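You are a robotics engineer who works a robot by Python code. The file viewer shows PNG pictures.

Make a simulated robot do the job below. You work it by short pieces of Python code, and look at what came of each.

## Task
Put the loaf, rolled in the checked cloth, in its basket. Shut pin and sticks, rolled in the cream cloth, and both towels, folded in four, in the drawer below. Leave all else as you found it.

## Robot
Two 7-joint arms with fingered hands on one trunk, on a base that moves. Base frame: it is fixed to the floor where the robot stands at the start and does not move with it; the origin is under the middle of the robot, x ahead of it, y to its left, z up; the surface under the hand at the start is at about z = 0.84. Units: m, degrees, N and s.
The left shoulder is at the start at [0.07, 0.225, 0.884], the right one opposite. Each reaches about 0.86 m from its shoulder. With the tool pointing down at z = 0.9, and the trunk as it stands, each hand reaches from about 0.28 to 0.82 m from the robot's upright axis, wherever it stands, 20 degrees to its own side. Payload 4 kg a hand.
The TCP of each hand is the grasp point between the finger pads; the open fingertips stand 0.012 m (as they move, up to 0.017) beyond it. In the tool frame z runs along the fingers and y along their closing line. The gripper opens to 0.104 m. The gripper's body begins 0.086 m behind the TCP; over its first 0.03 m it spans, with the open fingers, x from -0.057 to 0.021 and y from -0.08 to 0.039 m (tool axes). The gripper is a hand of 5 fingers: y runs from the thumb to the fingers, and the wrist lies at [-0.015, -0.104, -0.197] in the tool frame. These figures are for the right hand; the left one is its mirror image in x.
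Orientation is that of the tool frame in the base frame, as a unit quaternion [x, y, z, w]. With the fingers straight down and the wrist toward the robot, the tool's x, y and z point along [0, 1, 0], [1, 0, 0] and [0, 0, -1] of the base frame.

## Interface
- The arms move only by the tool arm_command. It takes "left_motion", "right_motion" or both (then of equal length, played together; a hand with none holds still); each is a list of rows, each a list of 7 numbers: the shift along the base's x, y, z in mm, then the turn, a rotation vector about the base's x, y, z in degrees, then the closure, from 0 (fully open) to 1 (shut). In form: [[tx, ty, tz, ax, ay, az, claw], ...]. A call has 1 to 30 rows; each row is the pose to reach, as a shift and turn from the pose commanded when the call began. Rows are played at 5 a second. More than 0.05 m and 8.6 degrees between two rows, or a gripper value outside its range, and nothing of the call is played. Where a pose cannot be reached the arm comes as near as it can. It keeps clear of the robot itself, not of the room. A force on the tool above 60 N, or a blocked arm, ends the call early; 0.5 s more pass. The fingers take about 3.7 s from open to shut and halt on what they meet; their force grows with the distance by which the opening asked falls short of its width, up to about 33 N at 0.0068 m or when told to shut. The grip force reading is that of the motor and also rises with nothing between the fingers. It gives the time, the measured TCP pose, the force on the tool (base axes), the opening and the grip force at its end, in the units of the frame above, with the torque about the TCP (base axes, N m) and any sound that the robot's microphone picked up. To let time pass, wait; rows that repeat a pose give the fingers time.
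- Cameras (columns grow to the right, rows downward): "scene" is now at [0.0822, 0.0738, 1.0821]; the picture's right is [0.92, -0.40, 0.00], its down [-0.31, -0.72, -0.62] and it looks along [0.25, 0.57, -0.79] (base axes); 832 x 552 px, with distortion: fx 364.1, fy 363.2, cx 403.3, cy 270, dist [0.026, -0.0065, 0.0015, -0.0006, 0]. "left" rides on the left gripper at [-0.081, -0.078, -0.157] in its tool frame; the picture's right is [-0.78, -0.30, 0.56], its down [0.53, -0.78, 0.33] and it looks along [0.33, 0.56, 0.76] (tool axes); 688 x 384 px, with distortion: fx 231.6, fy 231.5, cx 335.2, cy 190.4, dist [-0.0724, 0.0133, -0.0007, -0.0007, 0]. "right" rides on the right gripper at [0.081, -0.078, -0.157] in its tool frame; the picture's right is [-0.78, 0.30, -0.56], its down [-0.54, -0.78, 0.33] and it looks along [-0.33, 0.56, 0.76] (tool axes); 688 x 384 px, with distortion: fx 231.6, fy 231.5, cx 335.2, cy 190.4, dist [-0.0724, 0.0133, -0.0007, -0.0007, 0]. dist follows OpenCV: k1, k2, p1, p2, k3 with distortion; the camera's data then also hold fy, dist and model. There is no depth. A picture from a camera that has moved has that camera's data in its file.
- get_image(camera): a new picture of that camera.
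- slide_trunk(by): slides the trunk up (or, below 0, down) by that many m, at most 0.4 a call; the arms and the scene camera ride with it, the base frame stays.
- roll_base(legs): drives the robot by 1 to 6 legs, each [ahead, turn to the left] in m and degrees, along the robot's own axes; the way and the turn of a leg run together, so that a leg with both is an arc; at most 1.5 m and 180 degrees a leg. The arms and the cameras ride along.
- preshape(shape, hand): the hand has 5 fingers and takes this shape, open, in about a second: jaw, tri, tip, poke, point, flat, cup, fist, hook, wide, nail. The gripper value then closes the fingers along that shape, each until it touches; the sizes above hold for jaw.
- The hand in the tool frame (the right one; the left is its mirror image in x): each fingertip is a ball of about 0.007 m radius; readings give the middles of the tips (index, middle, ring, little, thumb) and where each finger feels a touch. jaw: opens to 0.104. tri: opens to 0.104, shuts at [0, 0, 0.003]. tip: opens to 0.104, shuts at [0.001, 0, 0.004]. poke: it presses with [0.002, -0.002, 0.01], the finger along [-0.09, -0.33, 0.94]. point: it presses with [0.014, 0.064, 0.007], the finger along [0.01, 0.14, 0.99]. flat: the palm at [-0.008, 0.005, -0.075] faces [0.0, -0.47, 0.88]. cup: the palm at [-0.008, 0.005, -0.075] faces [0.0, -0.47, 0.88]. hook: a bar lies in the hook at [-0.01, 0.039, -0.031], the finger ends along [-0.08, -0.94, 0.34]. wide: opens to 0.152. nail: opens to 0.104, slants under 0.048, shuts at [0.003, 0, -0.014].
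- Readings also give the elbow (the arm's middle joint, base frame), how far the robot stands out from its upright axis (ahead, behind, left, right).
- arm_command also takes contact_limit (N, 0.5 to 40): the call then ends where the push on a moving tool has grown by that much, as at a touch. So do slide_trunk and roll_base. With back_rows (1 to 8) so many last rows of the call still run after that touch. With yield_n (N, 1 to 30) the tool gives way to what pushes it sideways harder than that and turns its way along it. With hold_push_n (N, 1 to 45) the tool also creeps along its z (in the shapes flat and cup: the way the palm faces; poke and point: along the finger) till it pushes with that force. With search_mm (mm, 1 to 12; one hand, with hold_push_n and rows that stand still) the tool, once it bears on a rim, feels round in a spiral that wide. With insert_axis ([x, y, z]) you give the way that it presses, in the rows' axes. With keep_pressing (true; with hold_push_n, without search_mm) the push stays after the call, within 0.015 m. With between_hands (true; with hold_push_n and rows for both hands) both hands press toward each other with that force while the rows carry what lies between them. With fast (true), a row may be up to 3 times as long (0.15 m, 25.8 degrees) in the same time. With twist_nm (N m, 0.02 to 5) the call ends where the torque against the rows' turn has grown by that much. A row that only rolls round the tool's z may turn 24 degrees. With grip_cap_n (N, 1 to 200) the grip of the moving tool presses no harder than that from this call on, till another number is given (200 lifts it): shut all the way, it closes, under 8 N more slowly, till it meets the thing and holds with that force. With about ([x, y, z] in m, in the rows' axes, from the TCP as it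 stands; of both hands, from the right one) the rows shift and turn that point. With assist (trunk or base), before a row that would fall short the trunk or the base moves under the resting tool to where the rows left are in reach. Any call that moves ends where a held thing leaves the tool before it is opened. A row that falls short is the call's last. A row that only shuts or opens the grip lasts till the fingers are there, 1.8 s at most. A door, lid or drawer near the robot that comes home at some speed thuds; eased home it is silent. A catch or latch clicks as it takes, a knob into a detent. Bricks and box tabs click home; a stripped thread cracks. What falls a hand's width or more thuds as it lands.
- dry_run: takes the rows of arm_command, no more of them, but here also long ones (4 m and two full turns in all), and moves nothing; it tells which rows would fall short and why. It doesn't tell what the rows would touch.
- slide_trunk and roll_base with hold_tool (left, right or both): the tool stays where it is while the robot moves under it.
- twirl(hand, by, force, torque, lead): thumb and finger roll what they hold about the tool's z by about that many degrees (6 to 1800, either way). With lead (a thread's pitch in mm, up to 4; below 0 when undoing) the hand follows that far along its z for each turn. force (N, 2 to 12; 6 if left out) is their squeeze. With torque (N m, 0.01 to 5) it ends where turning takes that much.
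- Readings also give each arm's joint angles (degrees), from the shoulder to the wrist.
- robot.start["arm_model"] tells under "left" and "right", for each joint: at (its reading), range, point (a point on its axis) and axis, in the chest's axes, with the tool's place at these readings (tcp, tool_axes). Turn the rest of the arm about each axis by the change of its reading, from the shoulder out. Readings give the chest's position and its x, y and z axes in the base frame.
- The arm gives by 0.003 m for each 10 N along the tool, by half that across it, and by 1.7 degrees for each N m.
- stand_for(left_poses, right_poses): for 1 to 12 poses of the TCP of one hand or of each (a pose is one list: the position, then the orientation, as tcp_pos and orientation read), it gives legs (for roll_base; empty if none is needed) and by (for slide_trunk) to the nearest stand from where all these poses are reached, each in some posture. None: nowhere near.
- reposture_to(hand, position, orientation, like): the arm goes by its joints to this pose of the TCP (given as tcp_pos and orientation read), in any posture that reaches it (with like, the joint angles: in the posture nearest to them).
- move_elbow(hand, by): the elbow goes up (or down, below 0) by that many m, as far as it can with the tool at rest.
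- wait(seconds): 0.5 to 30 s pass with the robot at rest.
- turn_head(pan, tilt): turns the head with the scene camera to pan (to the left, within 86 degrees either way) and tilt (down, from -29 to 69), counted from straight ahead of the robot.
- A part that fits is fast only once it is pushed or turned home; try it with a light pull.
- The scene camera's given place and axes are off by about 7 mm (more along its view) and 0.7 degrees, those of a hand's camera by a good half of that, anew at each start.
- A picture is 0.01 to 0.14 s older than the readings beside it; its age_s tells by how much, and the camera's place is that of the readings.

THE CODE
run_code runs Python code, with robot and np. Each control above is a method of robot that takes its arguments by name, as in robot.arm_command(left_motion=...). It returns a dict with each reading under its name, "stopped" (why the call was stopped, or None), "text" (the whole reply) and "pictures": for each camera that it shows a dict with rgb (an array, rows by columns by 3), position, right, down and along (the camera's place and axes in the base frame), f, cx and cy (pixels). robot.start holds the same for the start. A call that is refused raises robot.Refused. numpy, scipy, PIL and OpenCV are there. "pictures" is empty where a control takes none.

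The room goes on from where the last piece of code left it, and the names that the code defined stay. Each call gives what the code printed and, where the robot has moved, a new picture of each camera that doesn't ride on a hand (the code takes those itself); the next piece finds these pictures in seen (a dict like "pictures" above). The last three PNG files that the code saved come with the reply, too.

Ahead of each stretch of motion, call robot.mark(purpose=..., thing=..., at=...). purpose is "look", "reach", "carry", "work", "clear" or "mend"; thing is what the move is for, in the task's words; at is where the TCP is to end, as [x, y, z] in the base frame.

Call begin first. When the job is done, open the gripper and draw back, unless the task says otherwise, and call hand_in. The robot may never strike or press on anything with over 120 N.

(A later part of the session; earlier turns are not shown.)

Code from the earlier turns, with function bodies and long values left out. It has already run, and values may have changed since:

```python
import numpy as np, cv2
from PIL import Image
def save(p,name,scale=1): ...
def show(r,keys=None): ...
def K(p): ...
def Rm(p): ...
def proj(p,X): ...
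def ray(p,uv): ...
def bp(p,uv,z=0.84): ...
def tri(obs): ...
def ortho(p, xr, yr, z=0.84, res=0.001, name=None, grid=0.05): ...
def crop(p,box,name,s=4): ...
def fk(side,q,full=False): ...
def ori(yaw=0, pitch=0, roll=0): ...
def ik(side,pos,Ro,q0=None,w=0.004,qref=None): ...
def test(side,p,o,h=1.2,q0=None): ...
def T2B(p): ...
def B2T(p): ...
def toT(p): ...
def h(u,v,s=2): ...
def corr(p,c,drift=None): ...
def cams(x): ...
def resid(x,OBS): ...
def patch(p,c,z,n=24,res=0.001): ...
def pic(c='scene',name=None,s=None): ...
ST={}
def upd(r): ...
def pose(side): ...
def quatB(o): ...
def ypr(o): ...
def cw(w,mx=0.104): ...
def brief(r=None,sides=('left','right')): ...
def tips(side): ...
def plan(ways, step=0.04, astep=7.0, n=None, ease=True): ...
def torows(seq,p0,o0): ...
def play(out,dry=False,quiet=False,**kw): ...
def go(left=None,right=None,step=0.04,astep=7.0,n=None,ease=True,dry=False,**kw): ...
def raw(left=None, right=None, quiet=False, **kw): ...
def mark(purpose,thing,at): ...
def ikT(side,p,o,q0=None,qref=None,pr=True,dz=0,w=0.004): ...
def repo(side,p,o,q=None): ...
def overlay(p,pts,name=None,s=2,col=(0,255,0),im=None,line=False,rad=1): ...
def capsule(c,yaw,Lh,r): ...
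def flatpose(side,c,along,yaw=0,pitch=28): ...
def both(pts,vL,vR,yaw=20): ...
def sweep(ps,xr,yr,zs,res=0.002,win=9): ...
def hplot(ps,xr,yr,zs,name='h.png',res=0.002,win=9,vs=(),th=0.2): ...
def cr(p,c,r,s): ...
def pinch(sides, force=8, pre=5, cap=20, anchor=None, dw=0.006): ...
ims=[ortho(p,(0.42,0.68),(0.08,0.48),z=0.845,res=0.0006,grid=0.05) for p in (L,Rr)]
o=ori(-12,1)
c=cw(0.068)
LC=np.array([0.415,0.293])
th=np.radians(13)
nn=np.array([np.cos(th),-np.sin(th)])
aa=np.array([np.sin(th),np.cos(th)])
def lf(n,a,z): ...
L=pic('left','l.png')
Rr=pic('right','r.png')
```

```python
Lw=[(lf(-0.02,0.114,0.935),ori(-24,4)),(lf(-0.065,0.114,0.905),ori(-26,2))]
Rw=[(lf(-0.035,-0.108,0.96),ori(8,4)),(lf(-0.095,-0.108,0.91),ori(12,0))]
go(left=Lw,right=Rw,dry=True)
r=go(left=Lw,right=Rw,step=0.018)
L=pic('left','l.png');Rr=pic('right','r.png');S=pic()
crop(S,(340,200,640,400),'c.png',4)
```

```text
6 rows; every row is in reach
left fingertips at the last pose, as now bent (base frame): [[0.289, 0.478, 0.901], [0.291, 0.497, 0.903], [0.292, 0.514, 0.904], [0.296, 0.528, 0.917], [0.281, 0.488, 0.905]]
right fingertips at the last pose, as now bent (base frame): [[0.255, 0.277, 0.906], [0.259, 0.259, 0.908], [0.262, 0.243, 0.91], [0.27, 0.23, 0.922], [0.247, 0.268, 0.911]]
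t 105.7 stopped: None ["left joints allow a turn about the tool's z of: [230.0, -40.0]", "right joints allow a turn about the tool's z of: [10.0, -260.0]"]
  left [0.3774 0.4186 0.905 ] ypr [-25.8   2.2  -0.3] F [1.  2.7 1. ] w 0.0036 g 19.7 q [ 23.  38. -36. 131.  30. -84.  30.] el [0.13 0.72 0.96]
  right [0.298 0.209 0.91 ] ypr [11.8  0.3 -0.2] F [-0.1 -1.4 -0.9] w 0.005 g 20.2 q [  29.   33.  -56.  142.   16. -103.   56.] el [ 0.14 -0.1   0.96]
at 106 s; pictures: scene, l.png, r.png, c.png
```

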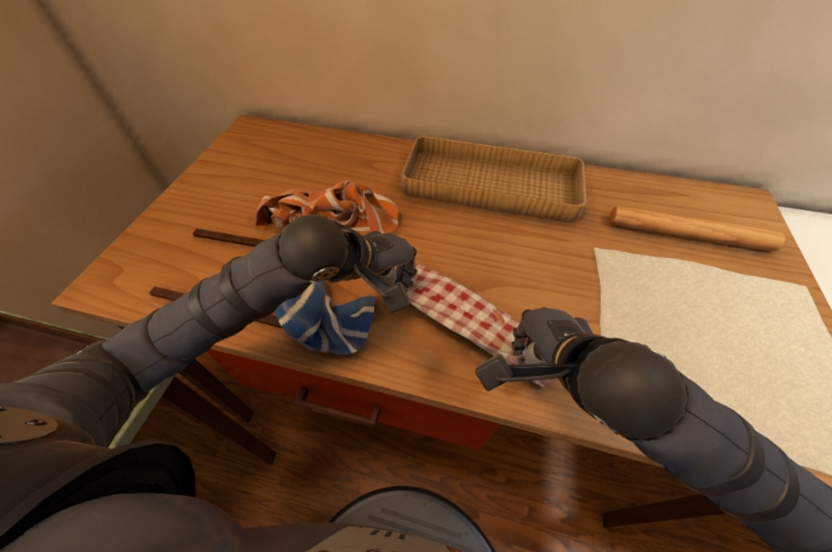

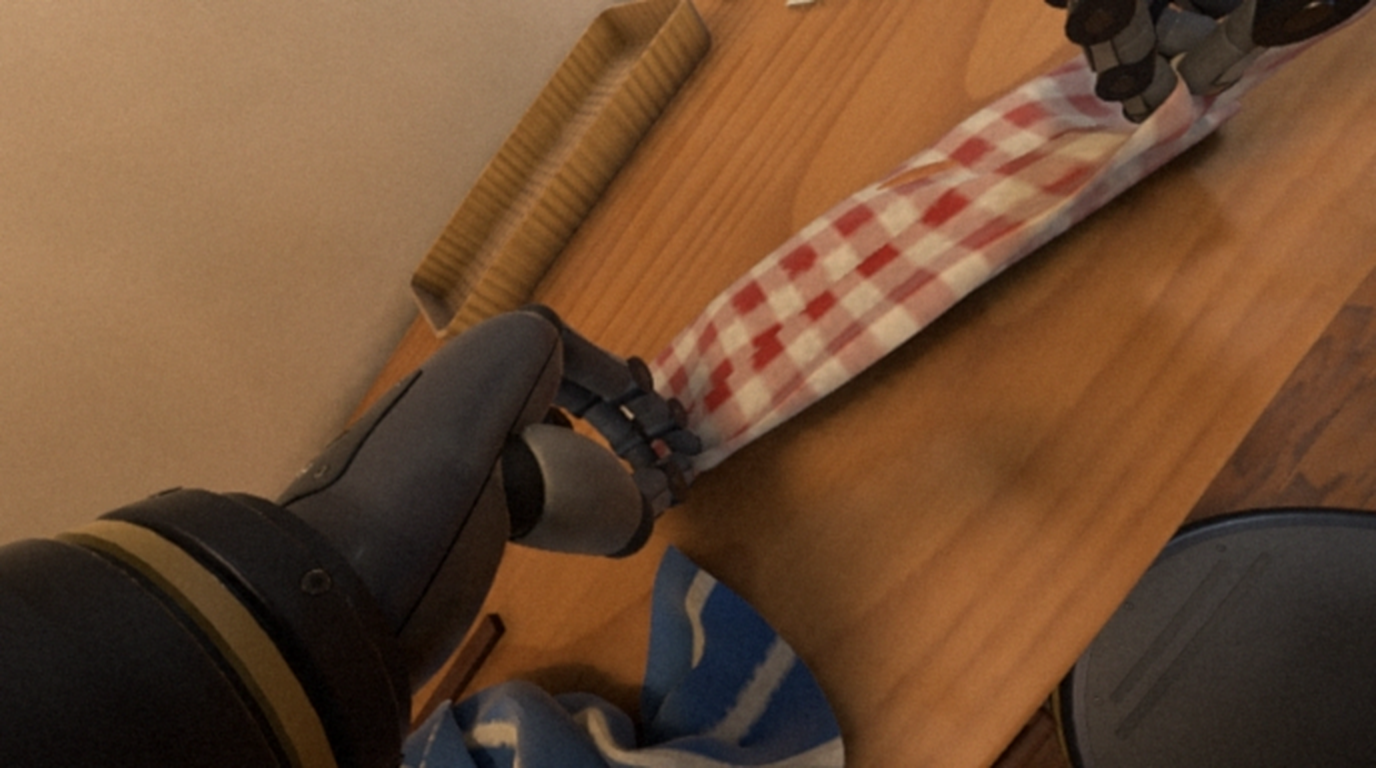

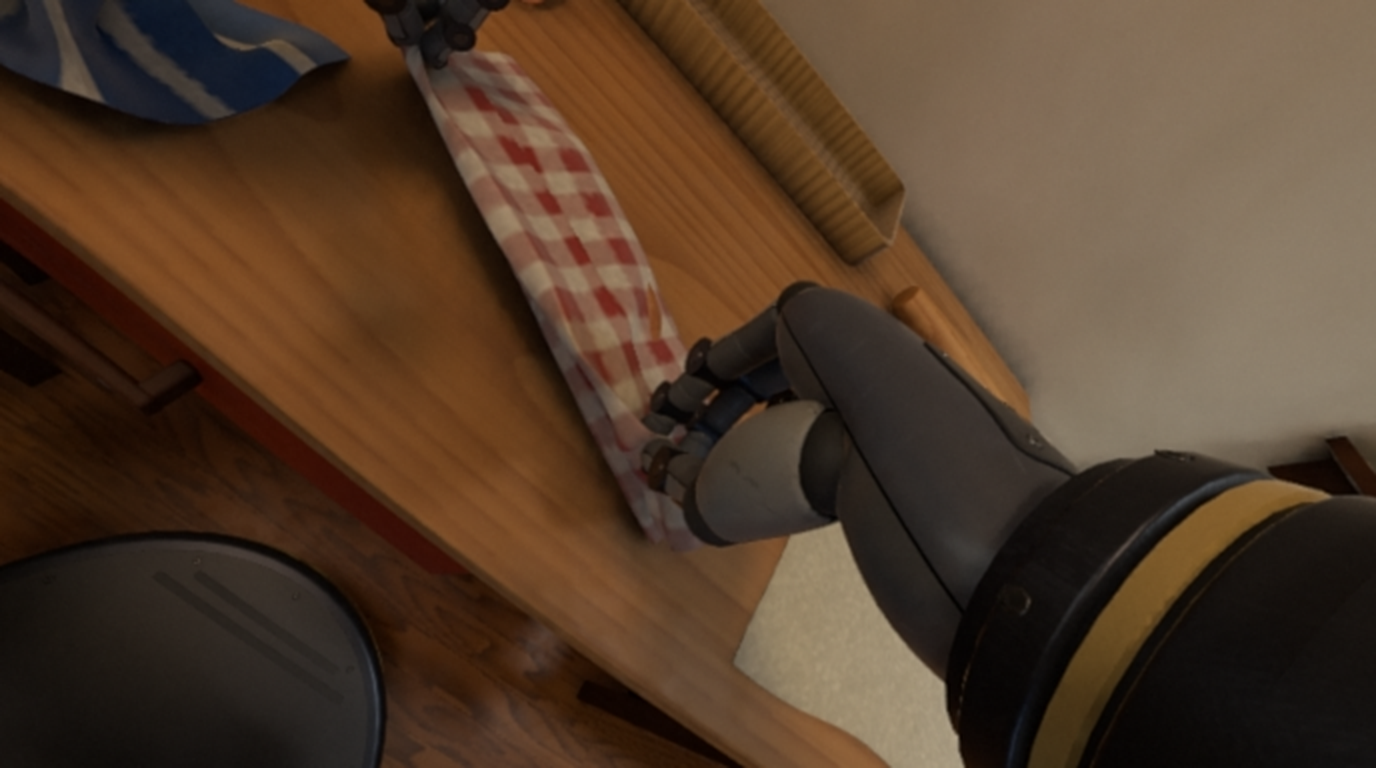

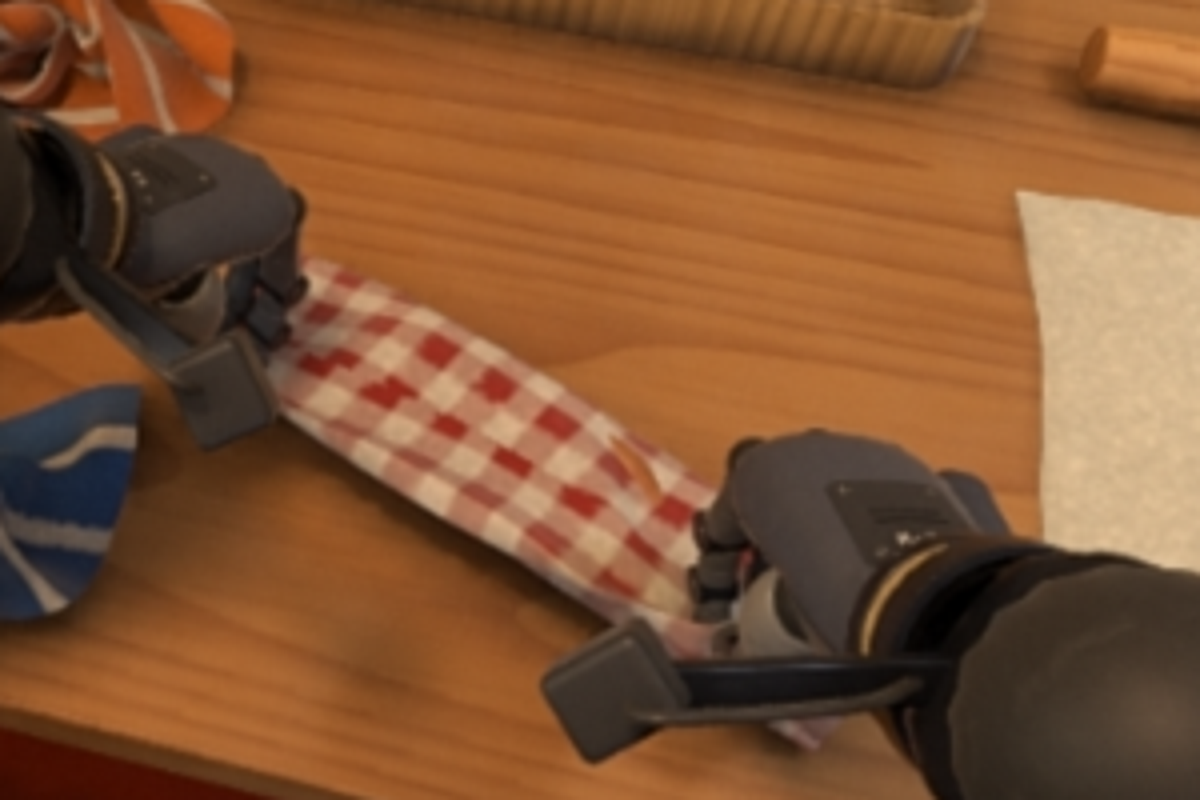

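```python
ims=[ortho(p,(0.25,0.53),(0.12,0.48),z=0.885,res=0.0007,grid=0.05) for p in (L,Rr,S)]
Image.fromarray(np.hstack(ims)).save('o1.png')
H,Q=hplot([L,Rr,S],(0.25,0.53),(0.12,0.48),np.arange(0.83,0.93,0.002),vs=(0.25,0.29,0.33,0.37),th=0.35,res=0.0015)
```

```text
at 106 s; pictures: o1.png, h.png
```

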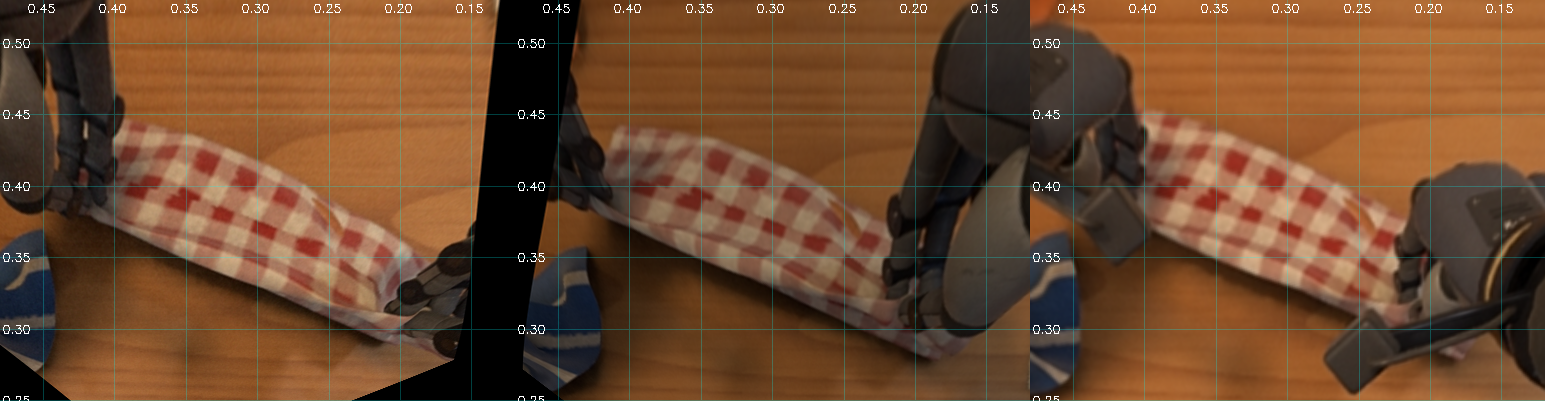

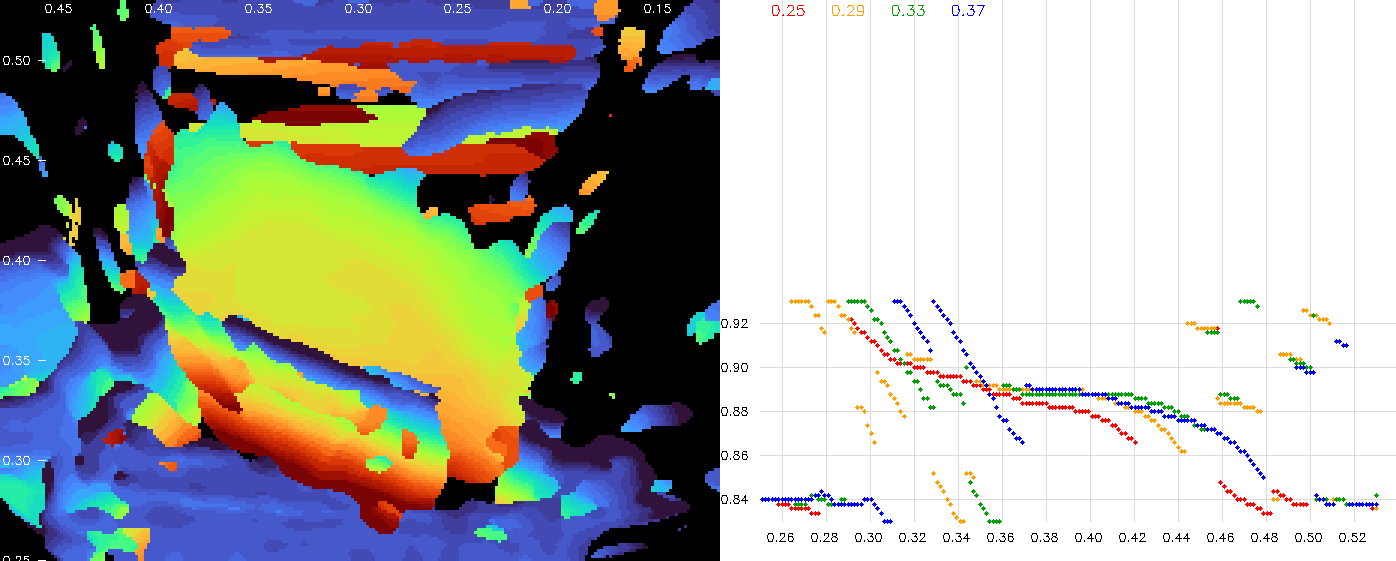

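```python
pL,oL=pose('left');pR,oR=pose('right')
mark("clear","the checked cloth",[0.40,0.36,0.96])
go(left=[(pL+[0,0,-0.012],oL)],right=[(pR+[0.002,0,-0.017],oR)],step=0.01,quiet=True)
c=cw(0.04)
raw(left=[[-0.003,0.001,0,cw(0.02)],[-0.008,0.003,0,c],[-0.008,0.003,0,c]],right=[[-0.001,0,0,cw(0.02)],[-0.002,0,0,c],[-0.002,0,0,c]],quiet=True)
go(left=[(pL+[-0.005,0.003,0.035],oL,cw(0.055)),([0.385,0.39,0.96],ori(-24,3),cw(0.08))],right=[(pR+[0.005,-0.005,0.03],oR,c),([0.34,0.12,0.96],ori(20,0),c)],step=0.03)
L=pic('left','l.png');Rr=pic('right','r.png');S=pic()
crop(S,(340,200,640,400),'c.png',4)
```

```text
t 109.6 stopped: None ["left joints allow a turn about the tool's z of: [230.0, -30.0]", "right joints allow a turn about the tool's z of: [100.0, -230.0]"]
  left [0.3852 0.3904 0.9601] ypr [-24.2   3.2   0.3] F [-1.6  2.7  0.1] w 0.0804 g 0.1 q [ 33.  30. -38. 132.  31. -96.  34.] el [0.18 0.68 0.97]
  right [0.3394 0.1203 0.9606] ypr [19.8 -0.1  0.1] F [-0.4  0.4 -1. ] w 0.0408 g 0.0 q [ 29.  50. -33. 140.  44. -89.  39.] el [ 0.11 -0.17  1.02]
at 110 s; pictures: scene, l.png, r.png, c.png
```

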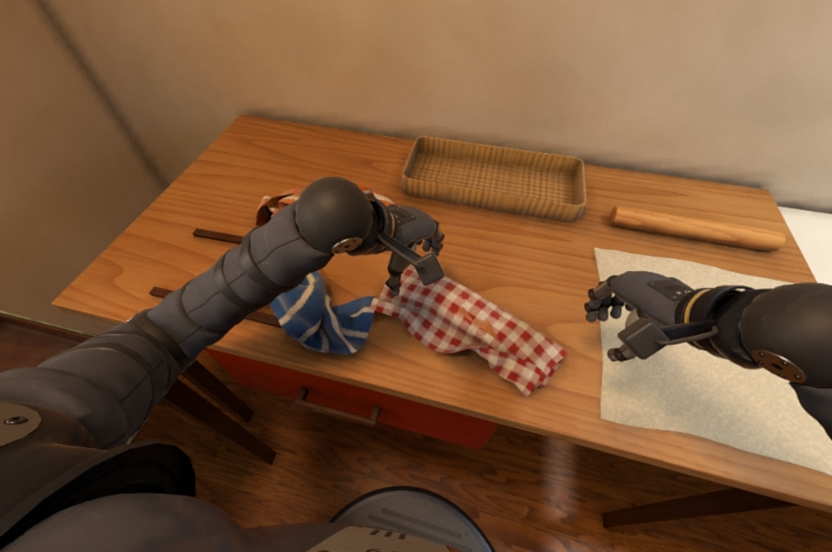

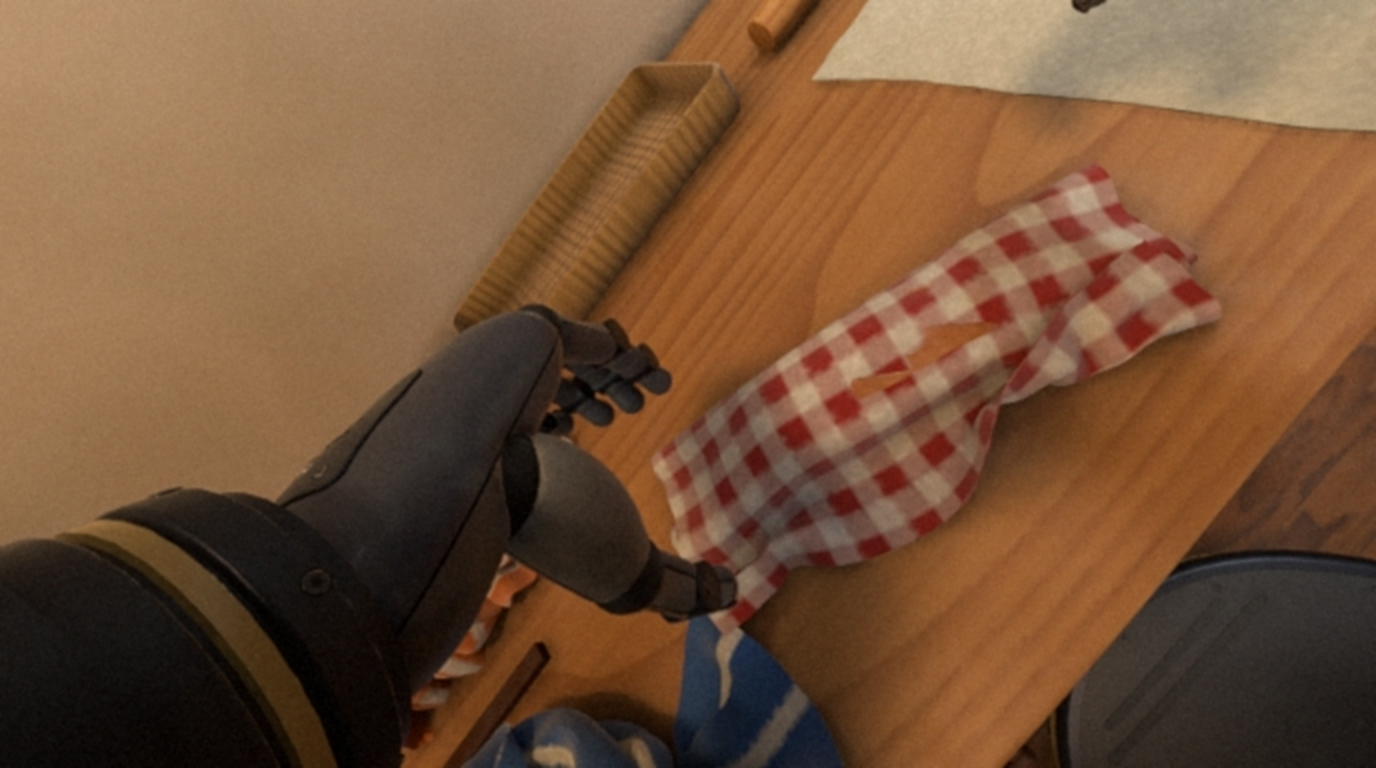

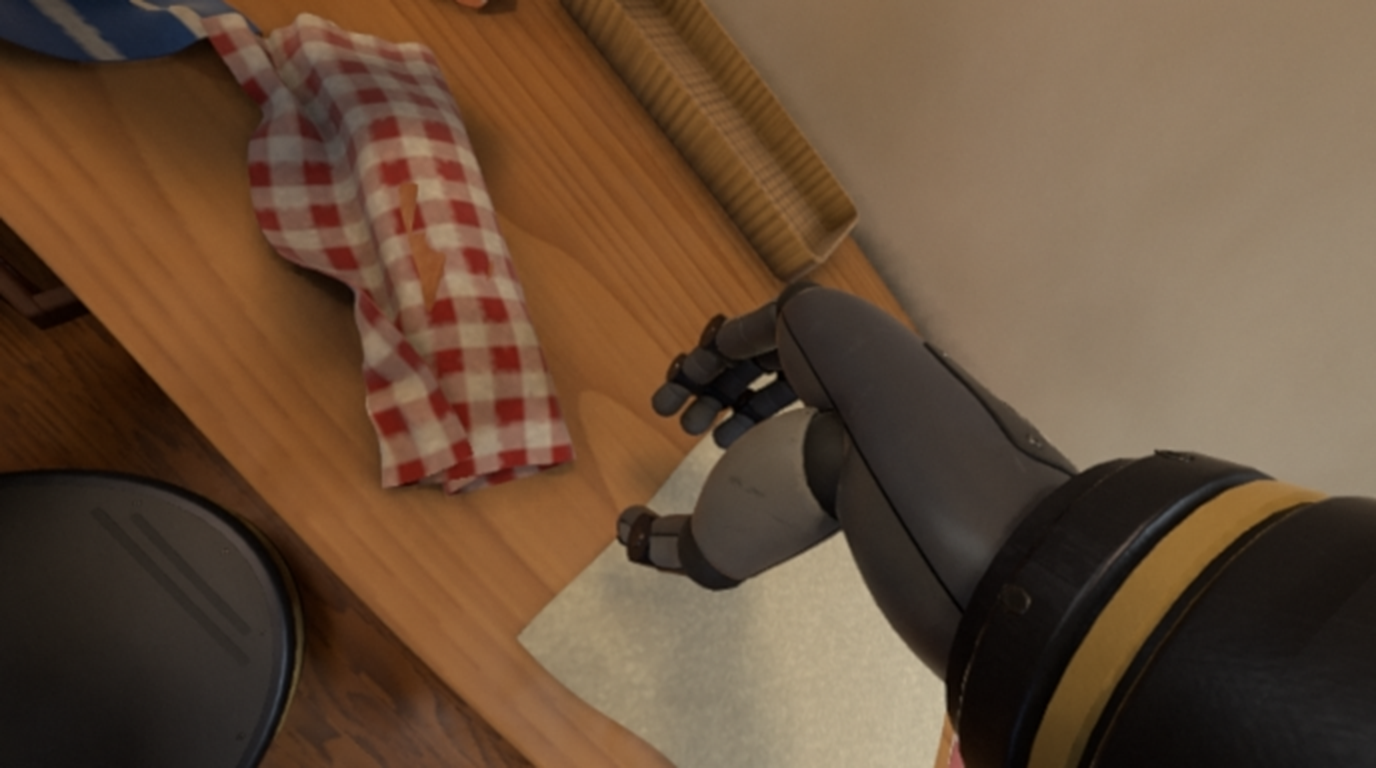

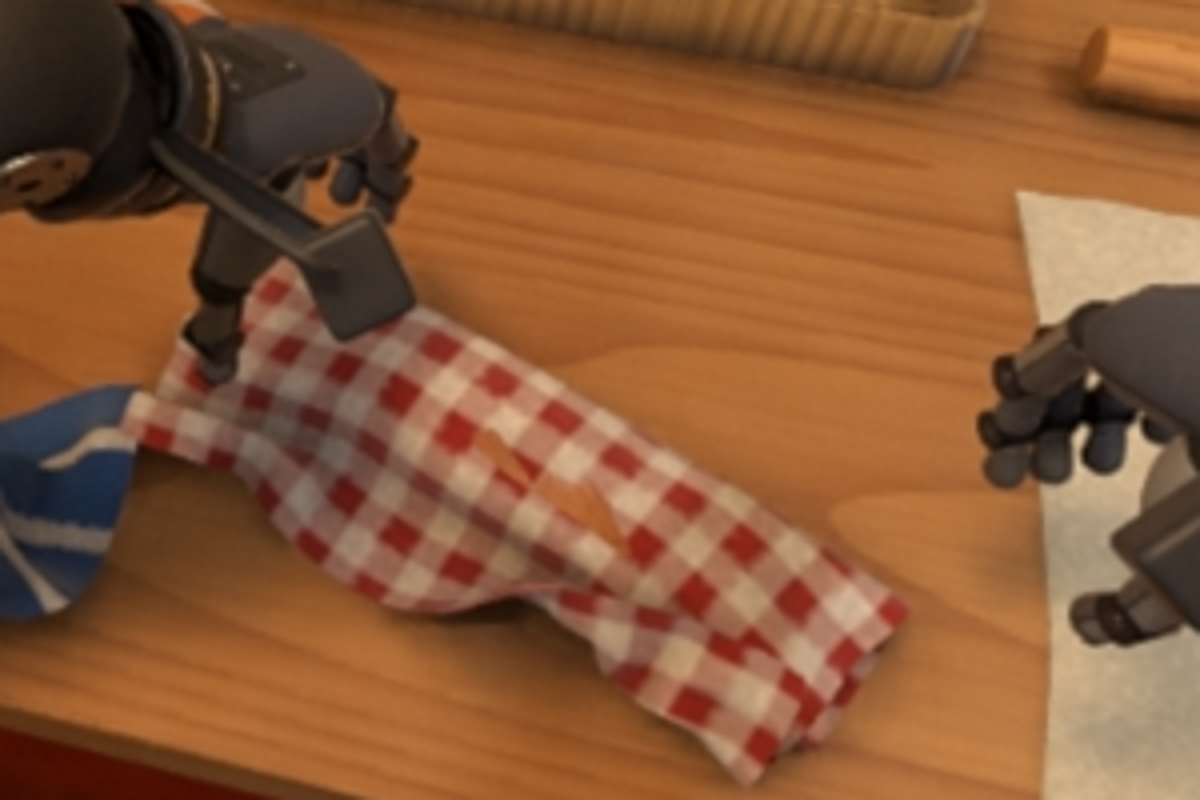

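```python
ims=[ortho(p,(0.25,0.53),(0.10,0.48),z=0.875,res=0.0007,grid=0.05) for p in (L,Rr,S)]
Image.fromarray(np.hstack(ims)).save('o1.png')
H,Q=hplot([L,Rr,S],(0.25,0.53),(0.10,0.48),np.arange(0.83,0.91,0.002),vs=(0.22,0.26,0.30,0.34,0.38),th=0.35,res=0.0015)
qL=ST['left_joint angles']
for du in (0,0.05,0.08):
    ikT('left',[0.80-du,0.295,0.92],ori(0,20),qL);ikT('left',[0.755-du,0.295,0.868],ori(0,20),qL)
```

```text
left [0.8   0.295 0.92 ] [ 75. -14. -49.   8.   5. -28.  47.] err 0.032 3.2 elbow [0.31 0.42 1.13]
left [0.755 0.295 0.868] [ 69. -15. -51.   9.  -0. -28.  54.] err 0.009 0.8 elbow [0.3  0.42 1.11]
left [0.75  0.295 0.92 ] [ 68. -11. -43.  25.  -2. -41.  46.] err 0.001 0.1 elbow [0.31 0.45 1.1 ]
left [0.705 0.295 0.868] [ 53.  -6. -39.  45. -11. -47.  47.] err 0.000 0.0 elbow [0.27 0.47 1.02]
left [0.72  0.295 0.92 ] [ 58.  -6. -39.  45.  -6. -51.  44.] err 0.000 0.0 elbow [0.29 0.47 1.05]
left [0.675 0.295 0.868] [ 47.  -4. -38.  57. -13. -53.  46.] err 0.000 0.0 elbow [0.25 0.48 0.99]
at 110 s; pictures: o1.png, h.png
```

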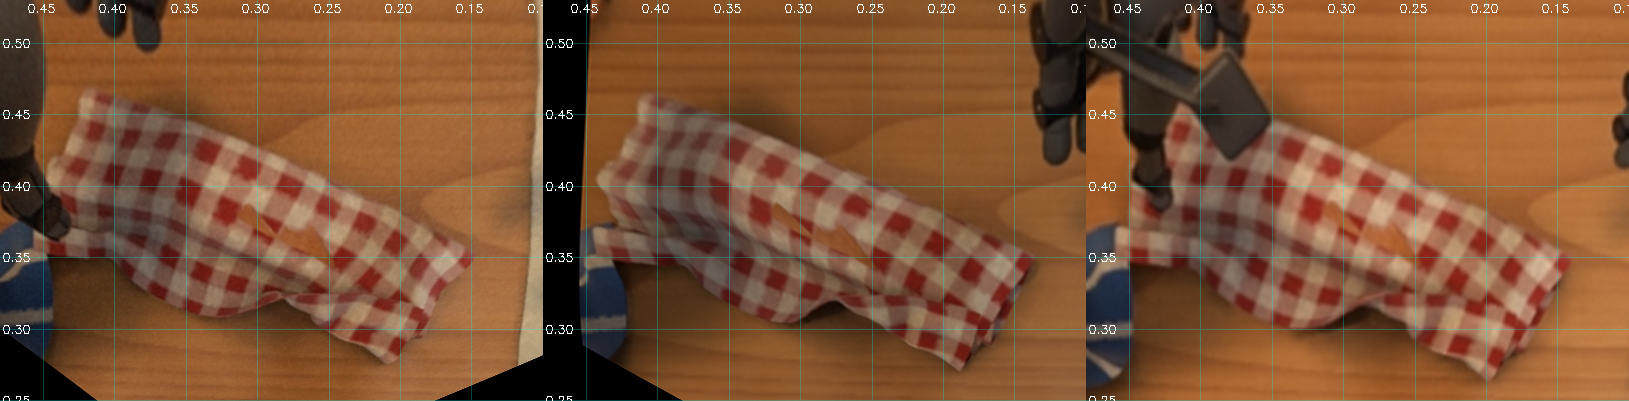

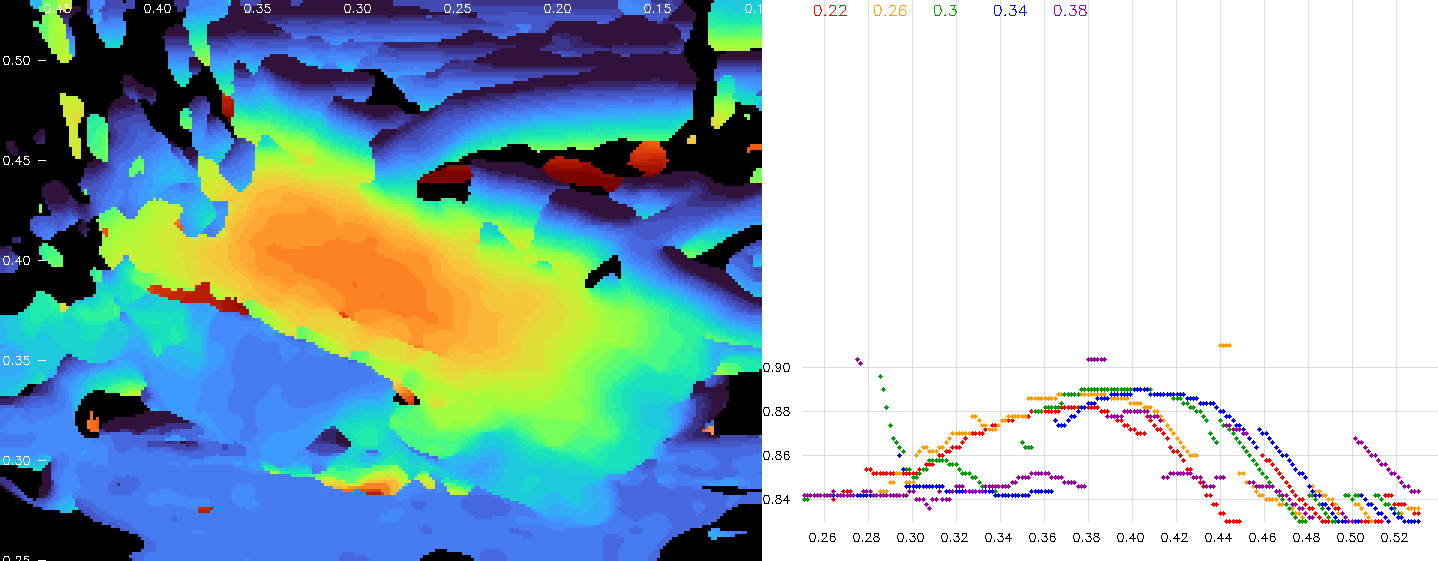

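```python
mark("reach","the loaf rolled in the checked cloth",[0.386,0.297,0.856])
r=upd(robot.roll_base(legs=[[0,-15]]));brief(r);print(ST['robot x, y, heading'])
L=pic('left');Rr=pic('right');S=pic()
ims=[ortho(p,(0.25,0.90),(0.05,0.52),z=0.875,res=0.001,grid=0.05) for p in (L,S)]+[ortho(S,(0.25,0.90),(0.05,0.52),z=0.892,res=0.001,grid=0.05)]
Image.fromarray(np.hstack(ims)).save('o1.png')
qL=ST['left_joint angles']
ikT('left',[0.386,0.297,0.856],ori(-24,0),qL);ikT('left',[0.80,0.297,0.915],ori(0,18),qL);ikT('left',[0.755,0.297,0.865],ori(0,10),qL);
```

```text
t 111.2 stopped: None []
  left [0.3922 0.2735 0.9599] ypr [-38.6   3.2   0.3] F [-0.6  0.7  1.4] w 0.0804 g 0.1 q [ 33.  30. -38. 132.  31. -96.  34.] el [0.26 0.61 0.97]
  right [0.281  0.024  0.9602] ypr [ 5.5 -0.1  0.1] F [-0.2 -0.8 -1.9] w 0.0408 g 0.0 q [ 29.  50. -33. 140.  44. -90.  39.] el [-0.01 -0.2   1.02]
[-0.1328, 0.2806, -3.5]
left [0.386 0.297 0.856] [ 12.  24. -33. 128.   8. -91.  34.] err 0.000 0.0 elbow [0.17 0.6  0.91]
left [0.8   0.297 0.915] [ 65.   7. -36.  32.   2. -44.  41.] err 0.000 0.0 elbow [0.36 0.44 1.08]
left [0.755 0.297 0.865] [ 58.   9. -34.  41.   5. -53.  39.] err 0.000 0.0 elbow [0.34 0.46 1.05]
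at 111 s; pictures: scene, o1.png
```

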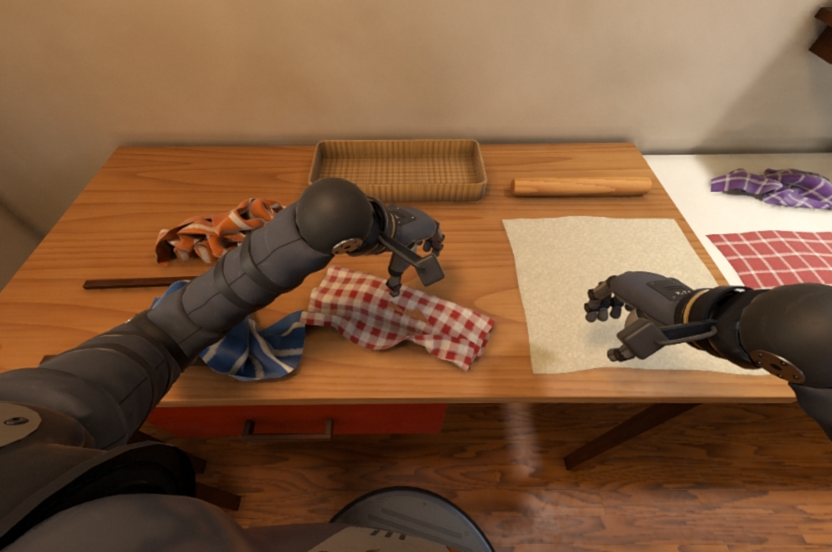

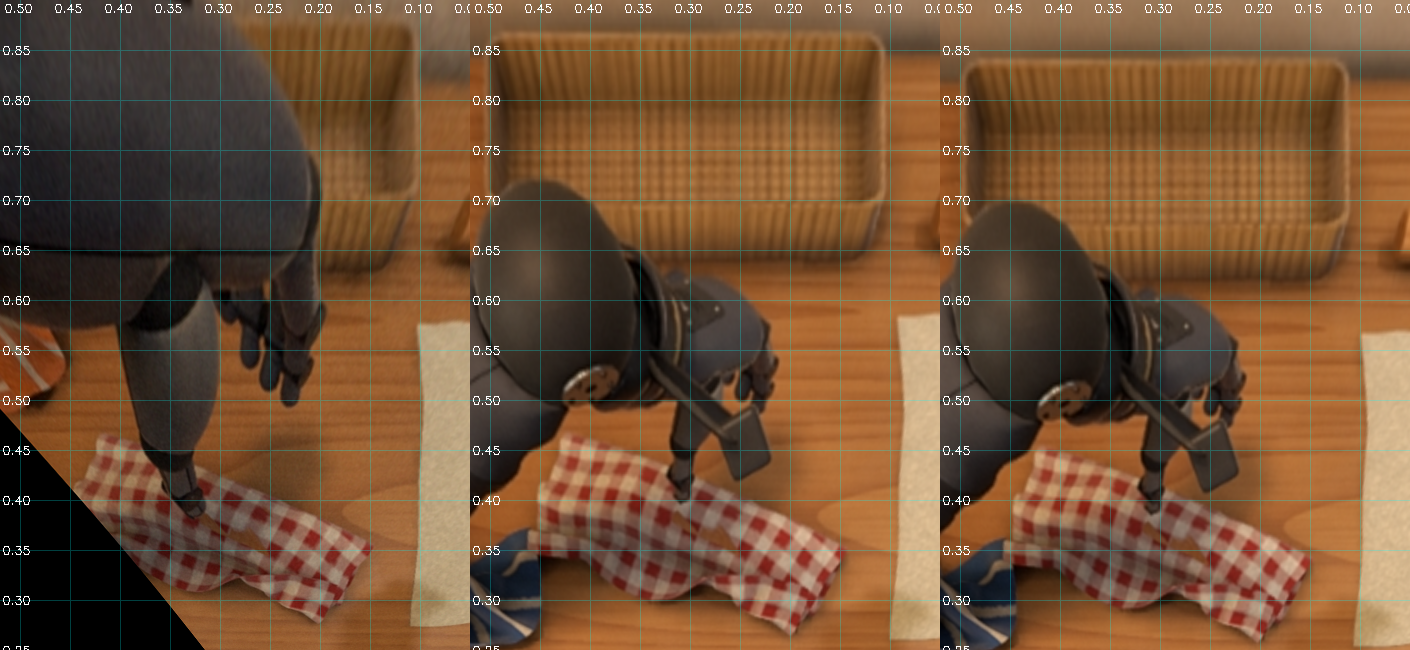

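```python
o=ori(-24,0);c=cw(0.097)
go(left=[([0.386,0.292,0.92],ori(-26,0),c),([0.385,0.295,0.885],o,c),([0.385,0.295,0.857],o,c)],step=0.02)
r=raw(left=[[0,0,0,cw(w)] for w in (0.08,0.068,0.058,0.045,0.035,0.035)],grip_cap_n=10)
print(tips('left'))
L=pic('left','l.png');Rr=pic('right','r.png')
```

```text
t 113.1 stopped: None ["left joints allow a turn about the tool's z of: [240.0, -40.0]"]
  left [0.3847 0.295  0.8569] ypr [-24.3  -0.1  -0.2] F [1.9 0.3 2.7] w 0.0962 g 0.0 q [ 20.  32. -43. 128.  13. -89.  44.] el [0.21 0.63 0.94]
t 116.5 stopped: None ['left_mean force: [1.79, 0.61, 2.79]', 'right_mean force: [-0.12, -0.4, -1.74]', "left joints allow a turn about the tool's z of: [240.0, -40.0]"]
  left [0.3849 0.295  0.8567] ypr [-24.3  -0.1  -0.2] F [1.8 0.  3. ] w 0.0643 g 10.3 q [ 20.  32. -43. 128.  13. -89.  45.] el [0.21 0.63 0.94]
[[0.4202 0.2728 0.8526]
 [0.4254 0.2882 0.8529]
 [0.4329 0.303  0.8564]
 [0.4357 0.3179 0.8684]
 [0.349  0.3099 0.8539]]
at 117 s; pictures: scene, l.png, r.png
```

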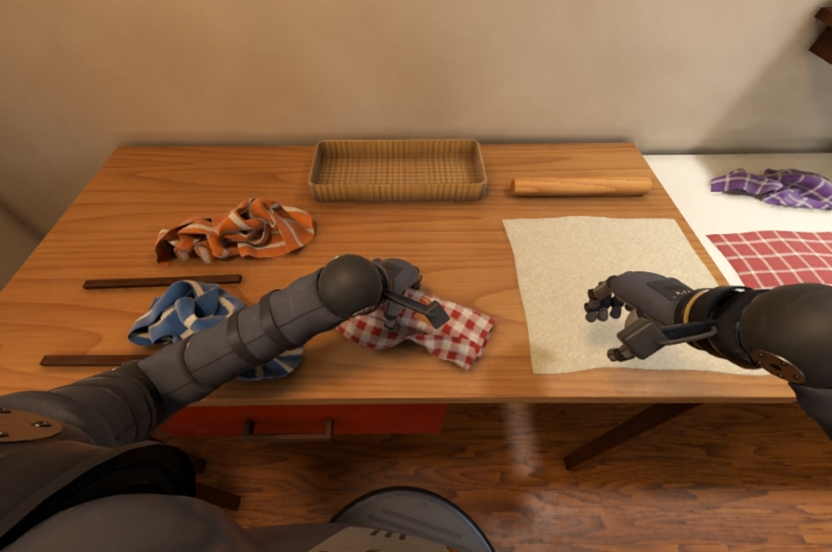

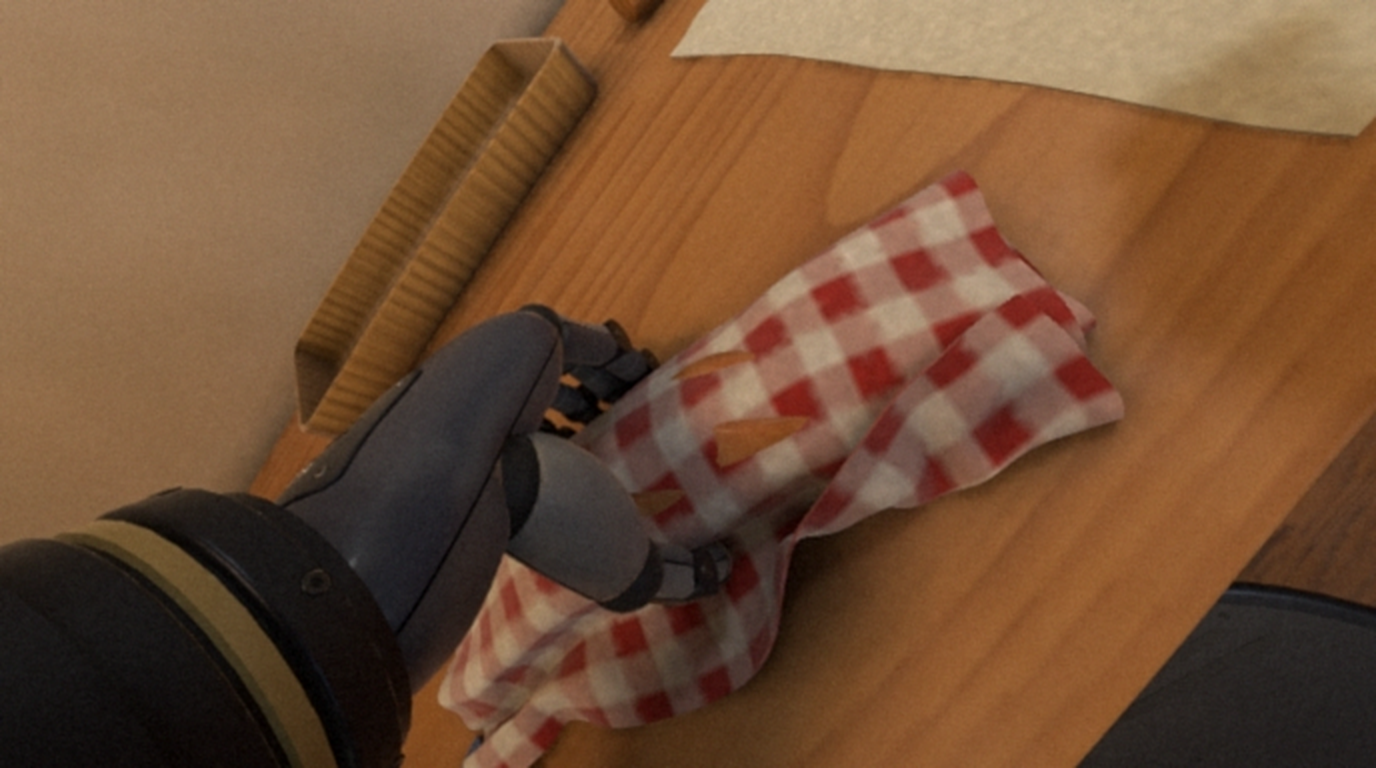

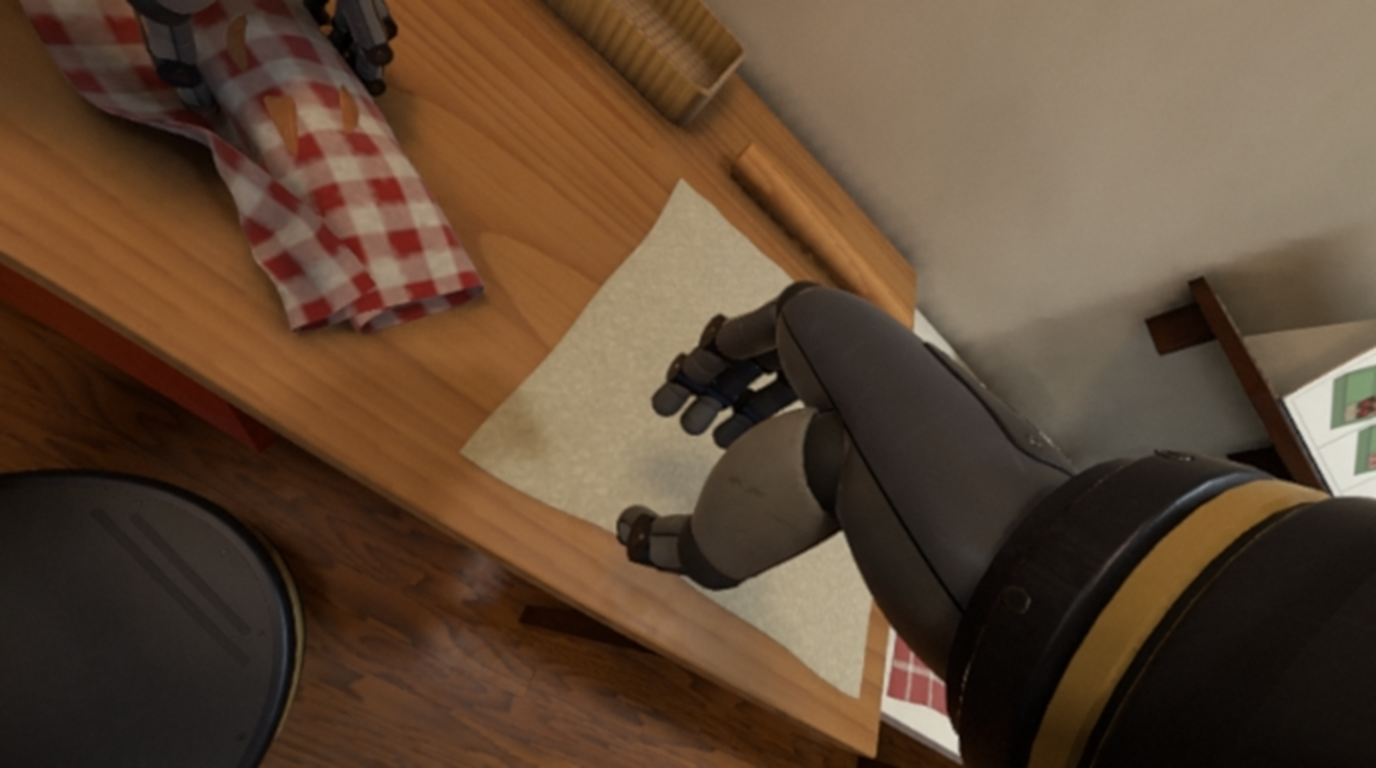

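```python
mark("carry","the loaf rolled in the checked cloth",[0.755,0.30,0.863])
r=go(left=[([0.388,0.295,0.885],ori(-24,0)),([0.43,0.297,0.915],ori(-14,2)),([0.50,0.298,0.93],ori(-4,5))],step=0.02)
print(ST['left_fingertips'])
L=pic('left','l.png');Rr=pic('right','r.png')
```

```text
t 119.1 stopped: None ["left joints allow a turn about the tool's z of: [230.0, -50.0]"]
  left [0.5001 0.2977 0.93  ] ypr [-3.8  5.2  0.1] F [-1.3  1.4 -0.6] w 0.0643 g 10.5 q [  35.   24.  -38.  115.    8. -100.   51.] el [0.27 0.57 0.96]
[[-0.0057, 0.0413, 0.004], [0.0105, 0.0397, 0.0037], [0.0275, 0.0407, -0.0006], [0.0418, 0.0368, -0.0119], [-0.0013, -0.0389, 0.0029]]
at 120 s; pictures: scene, l.png, r.png
```

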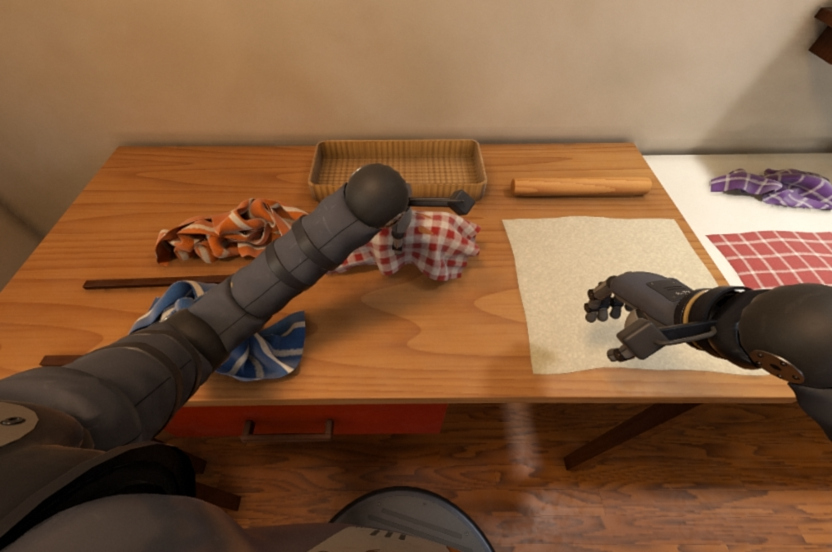

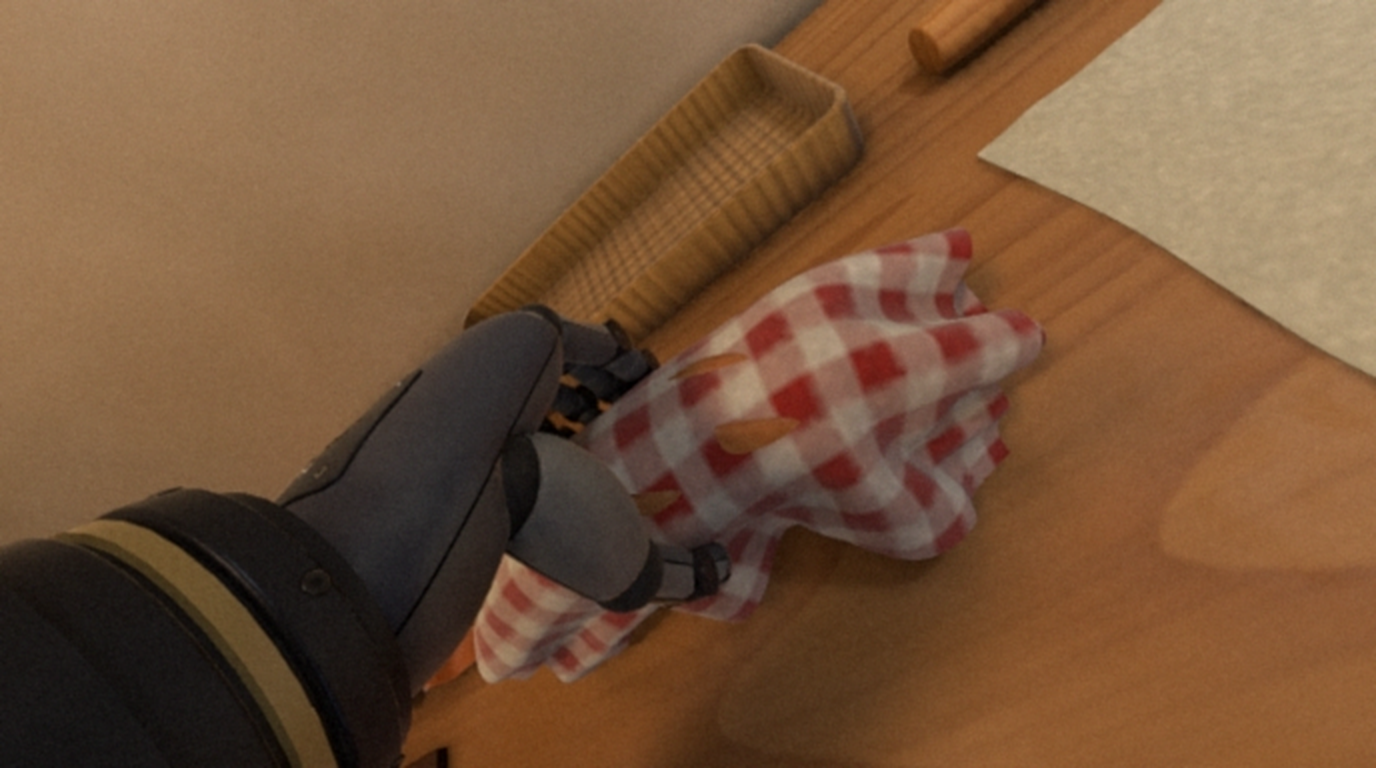

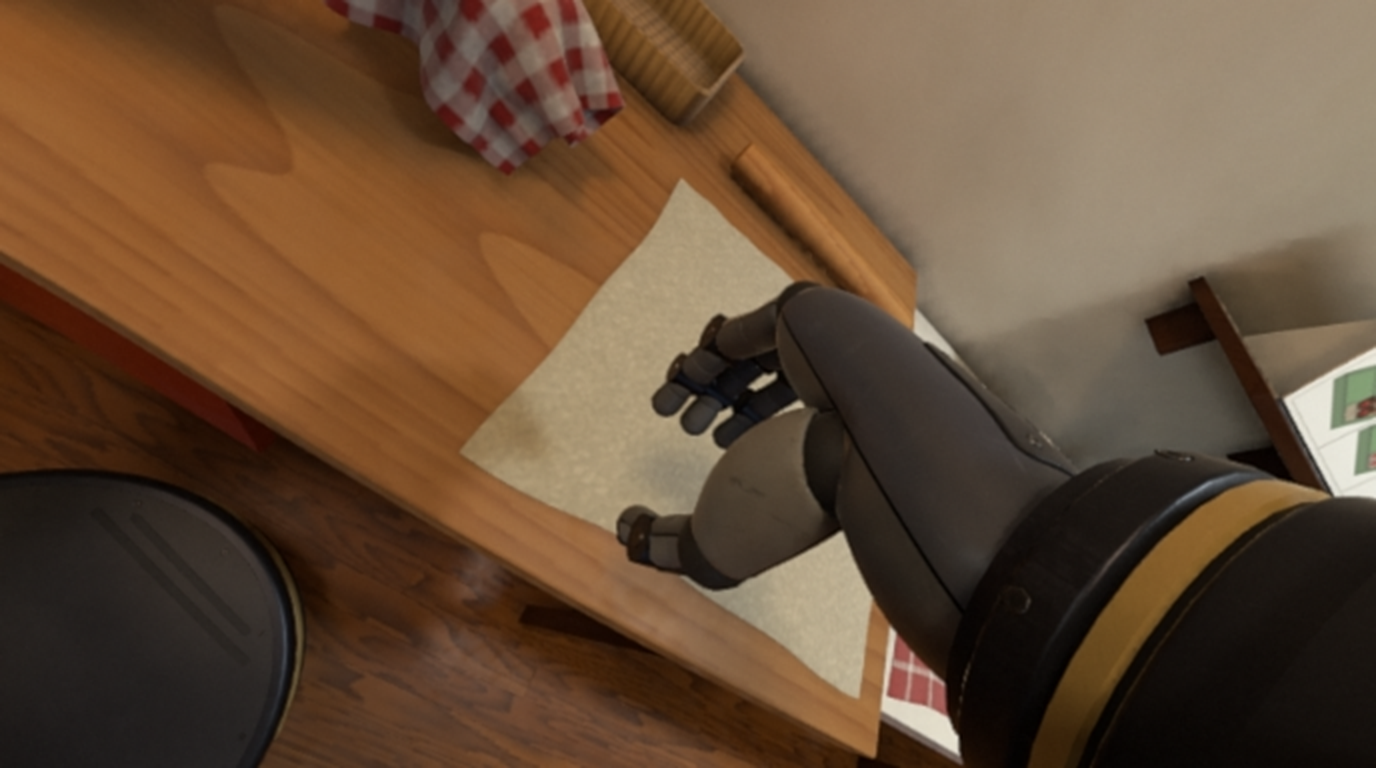

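```python
W=[([0.60,0.30,0.98],ori(-2,10)),([0.76,0.30,0.985],ori(0,17)),([0.806,0.30,0.955],ori(0,18)),([0.807,0.30,0.915],ori(0,18))]
go(left=W,dry=True)
r=go(left=W,step=0.03)
L=pic('left','l.png')
```

```text
12 rows; every row is in reach
left fingertips at the last pose, as now bent (base frame): [[0.767, 0.464, 0.924], [0.763, 0.481, 0.924], [0.758, 0.497, 0.927], [0.749, 0.51, 0.938], [0.692, 0.453, 0.9]]
t 123.2 stopped: None ["left joints allow a turn about the tool's z of: [20.0, -10.0]"]
  left [0.8071 0.3005 0.9149] ypr [-0.1 17.8  0. ] F [-0.8  1.   1.1] w 0.0636 g 9.8 q [ 68.   6. -36.  26.   3. -41.  40.] el [0.36 0.44 1.09]
at 123 s; pictures: scene, l.png
```

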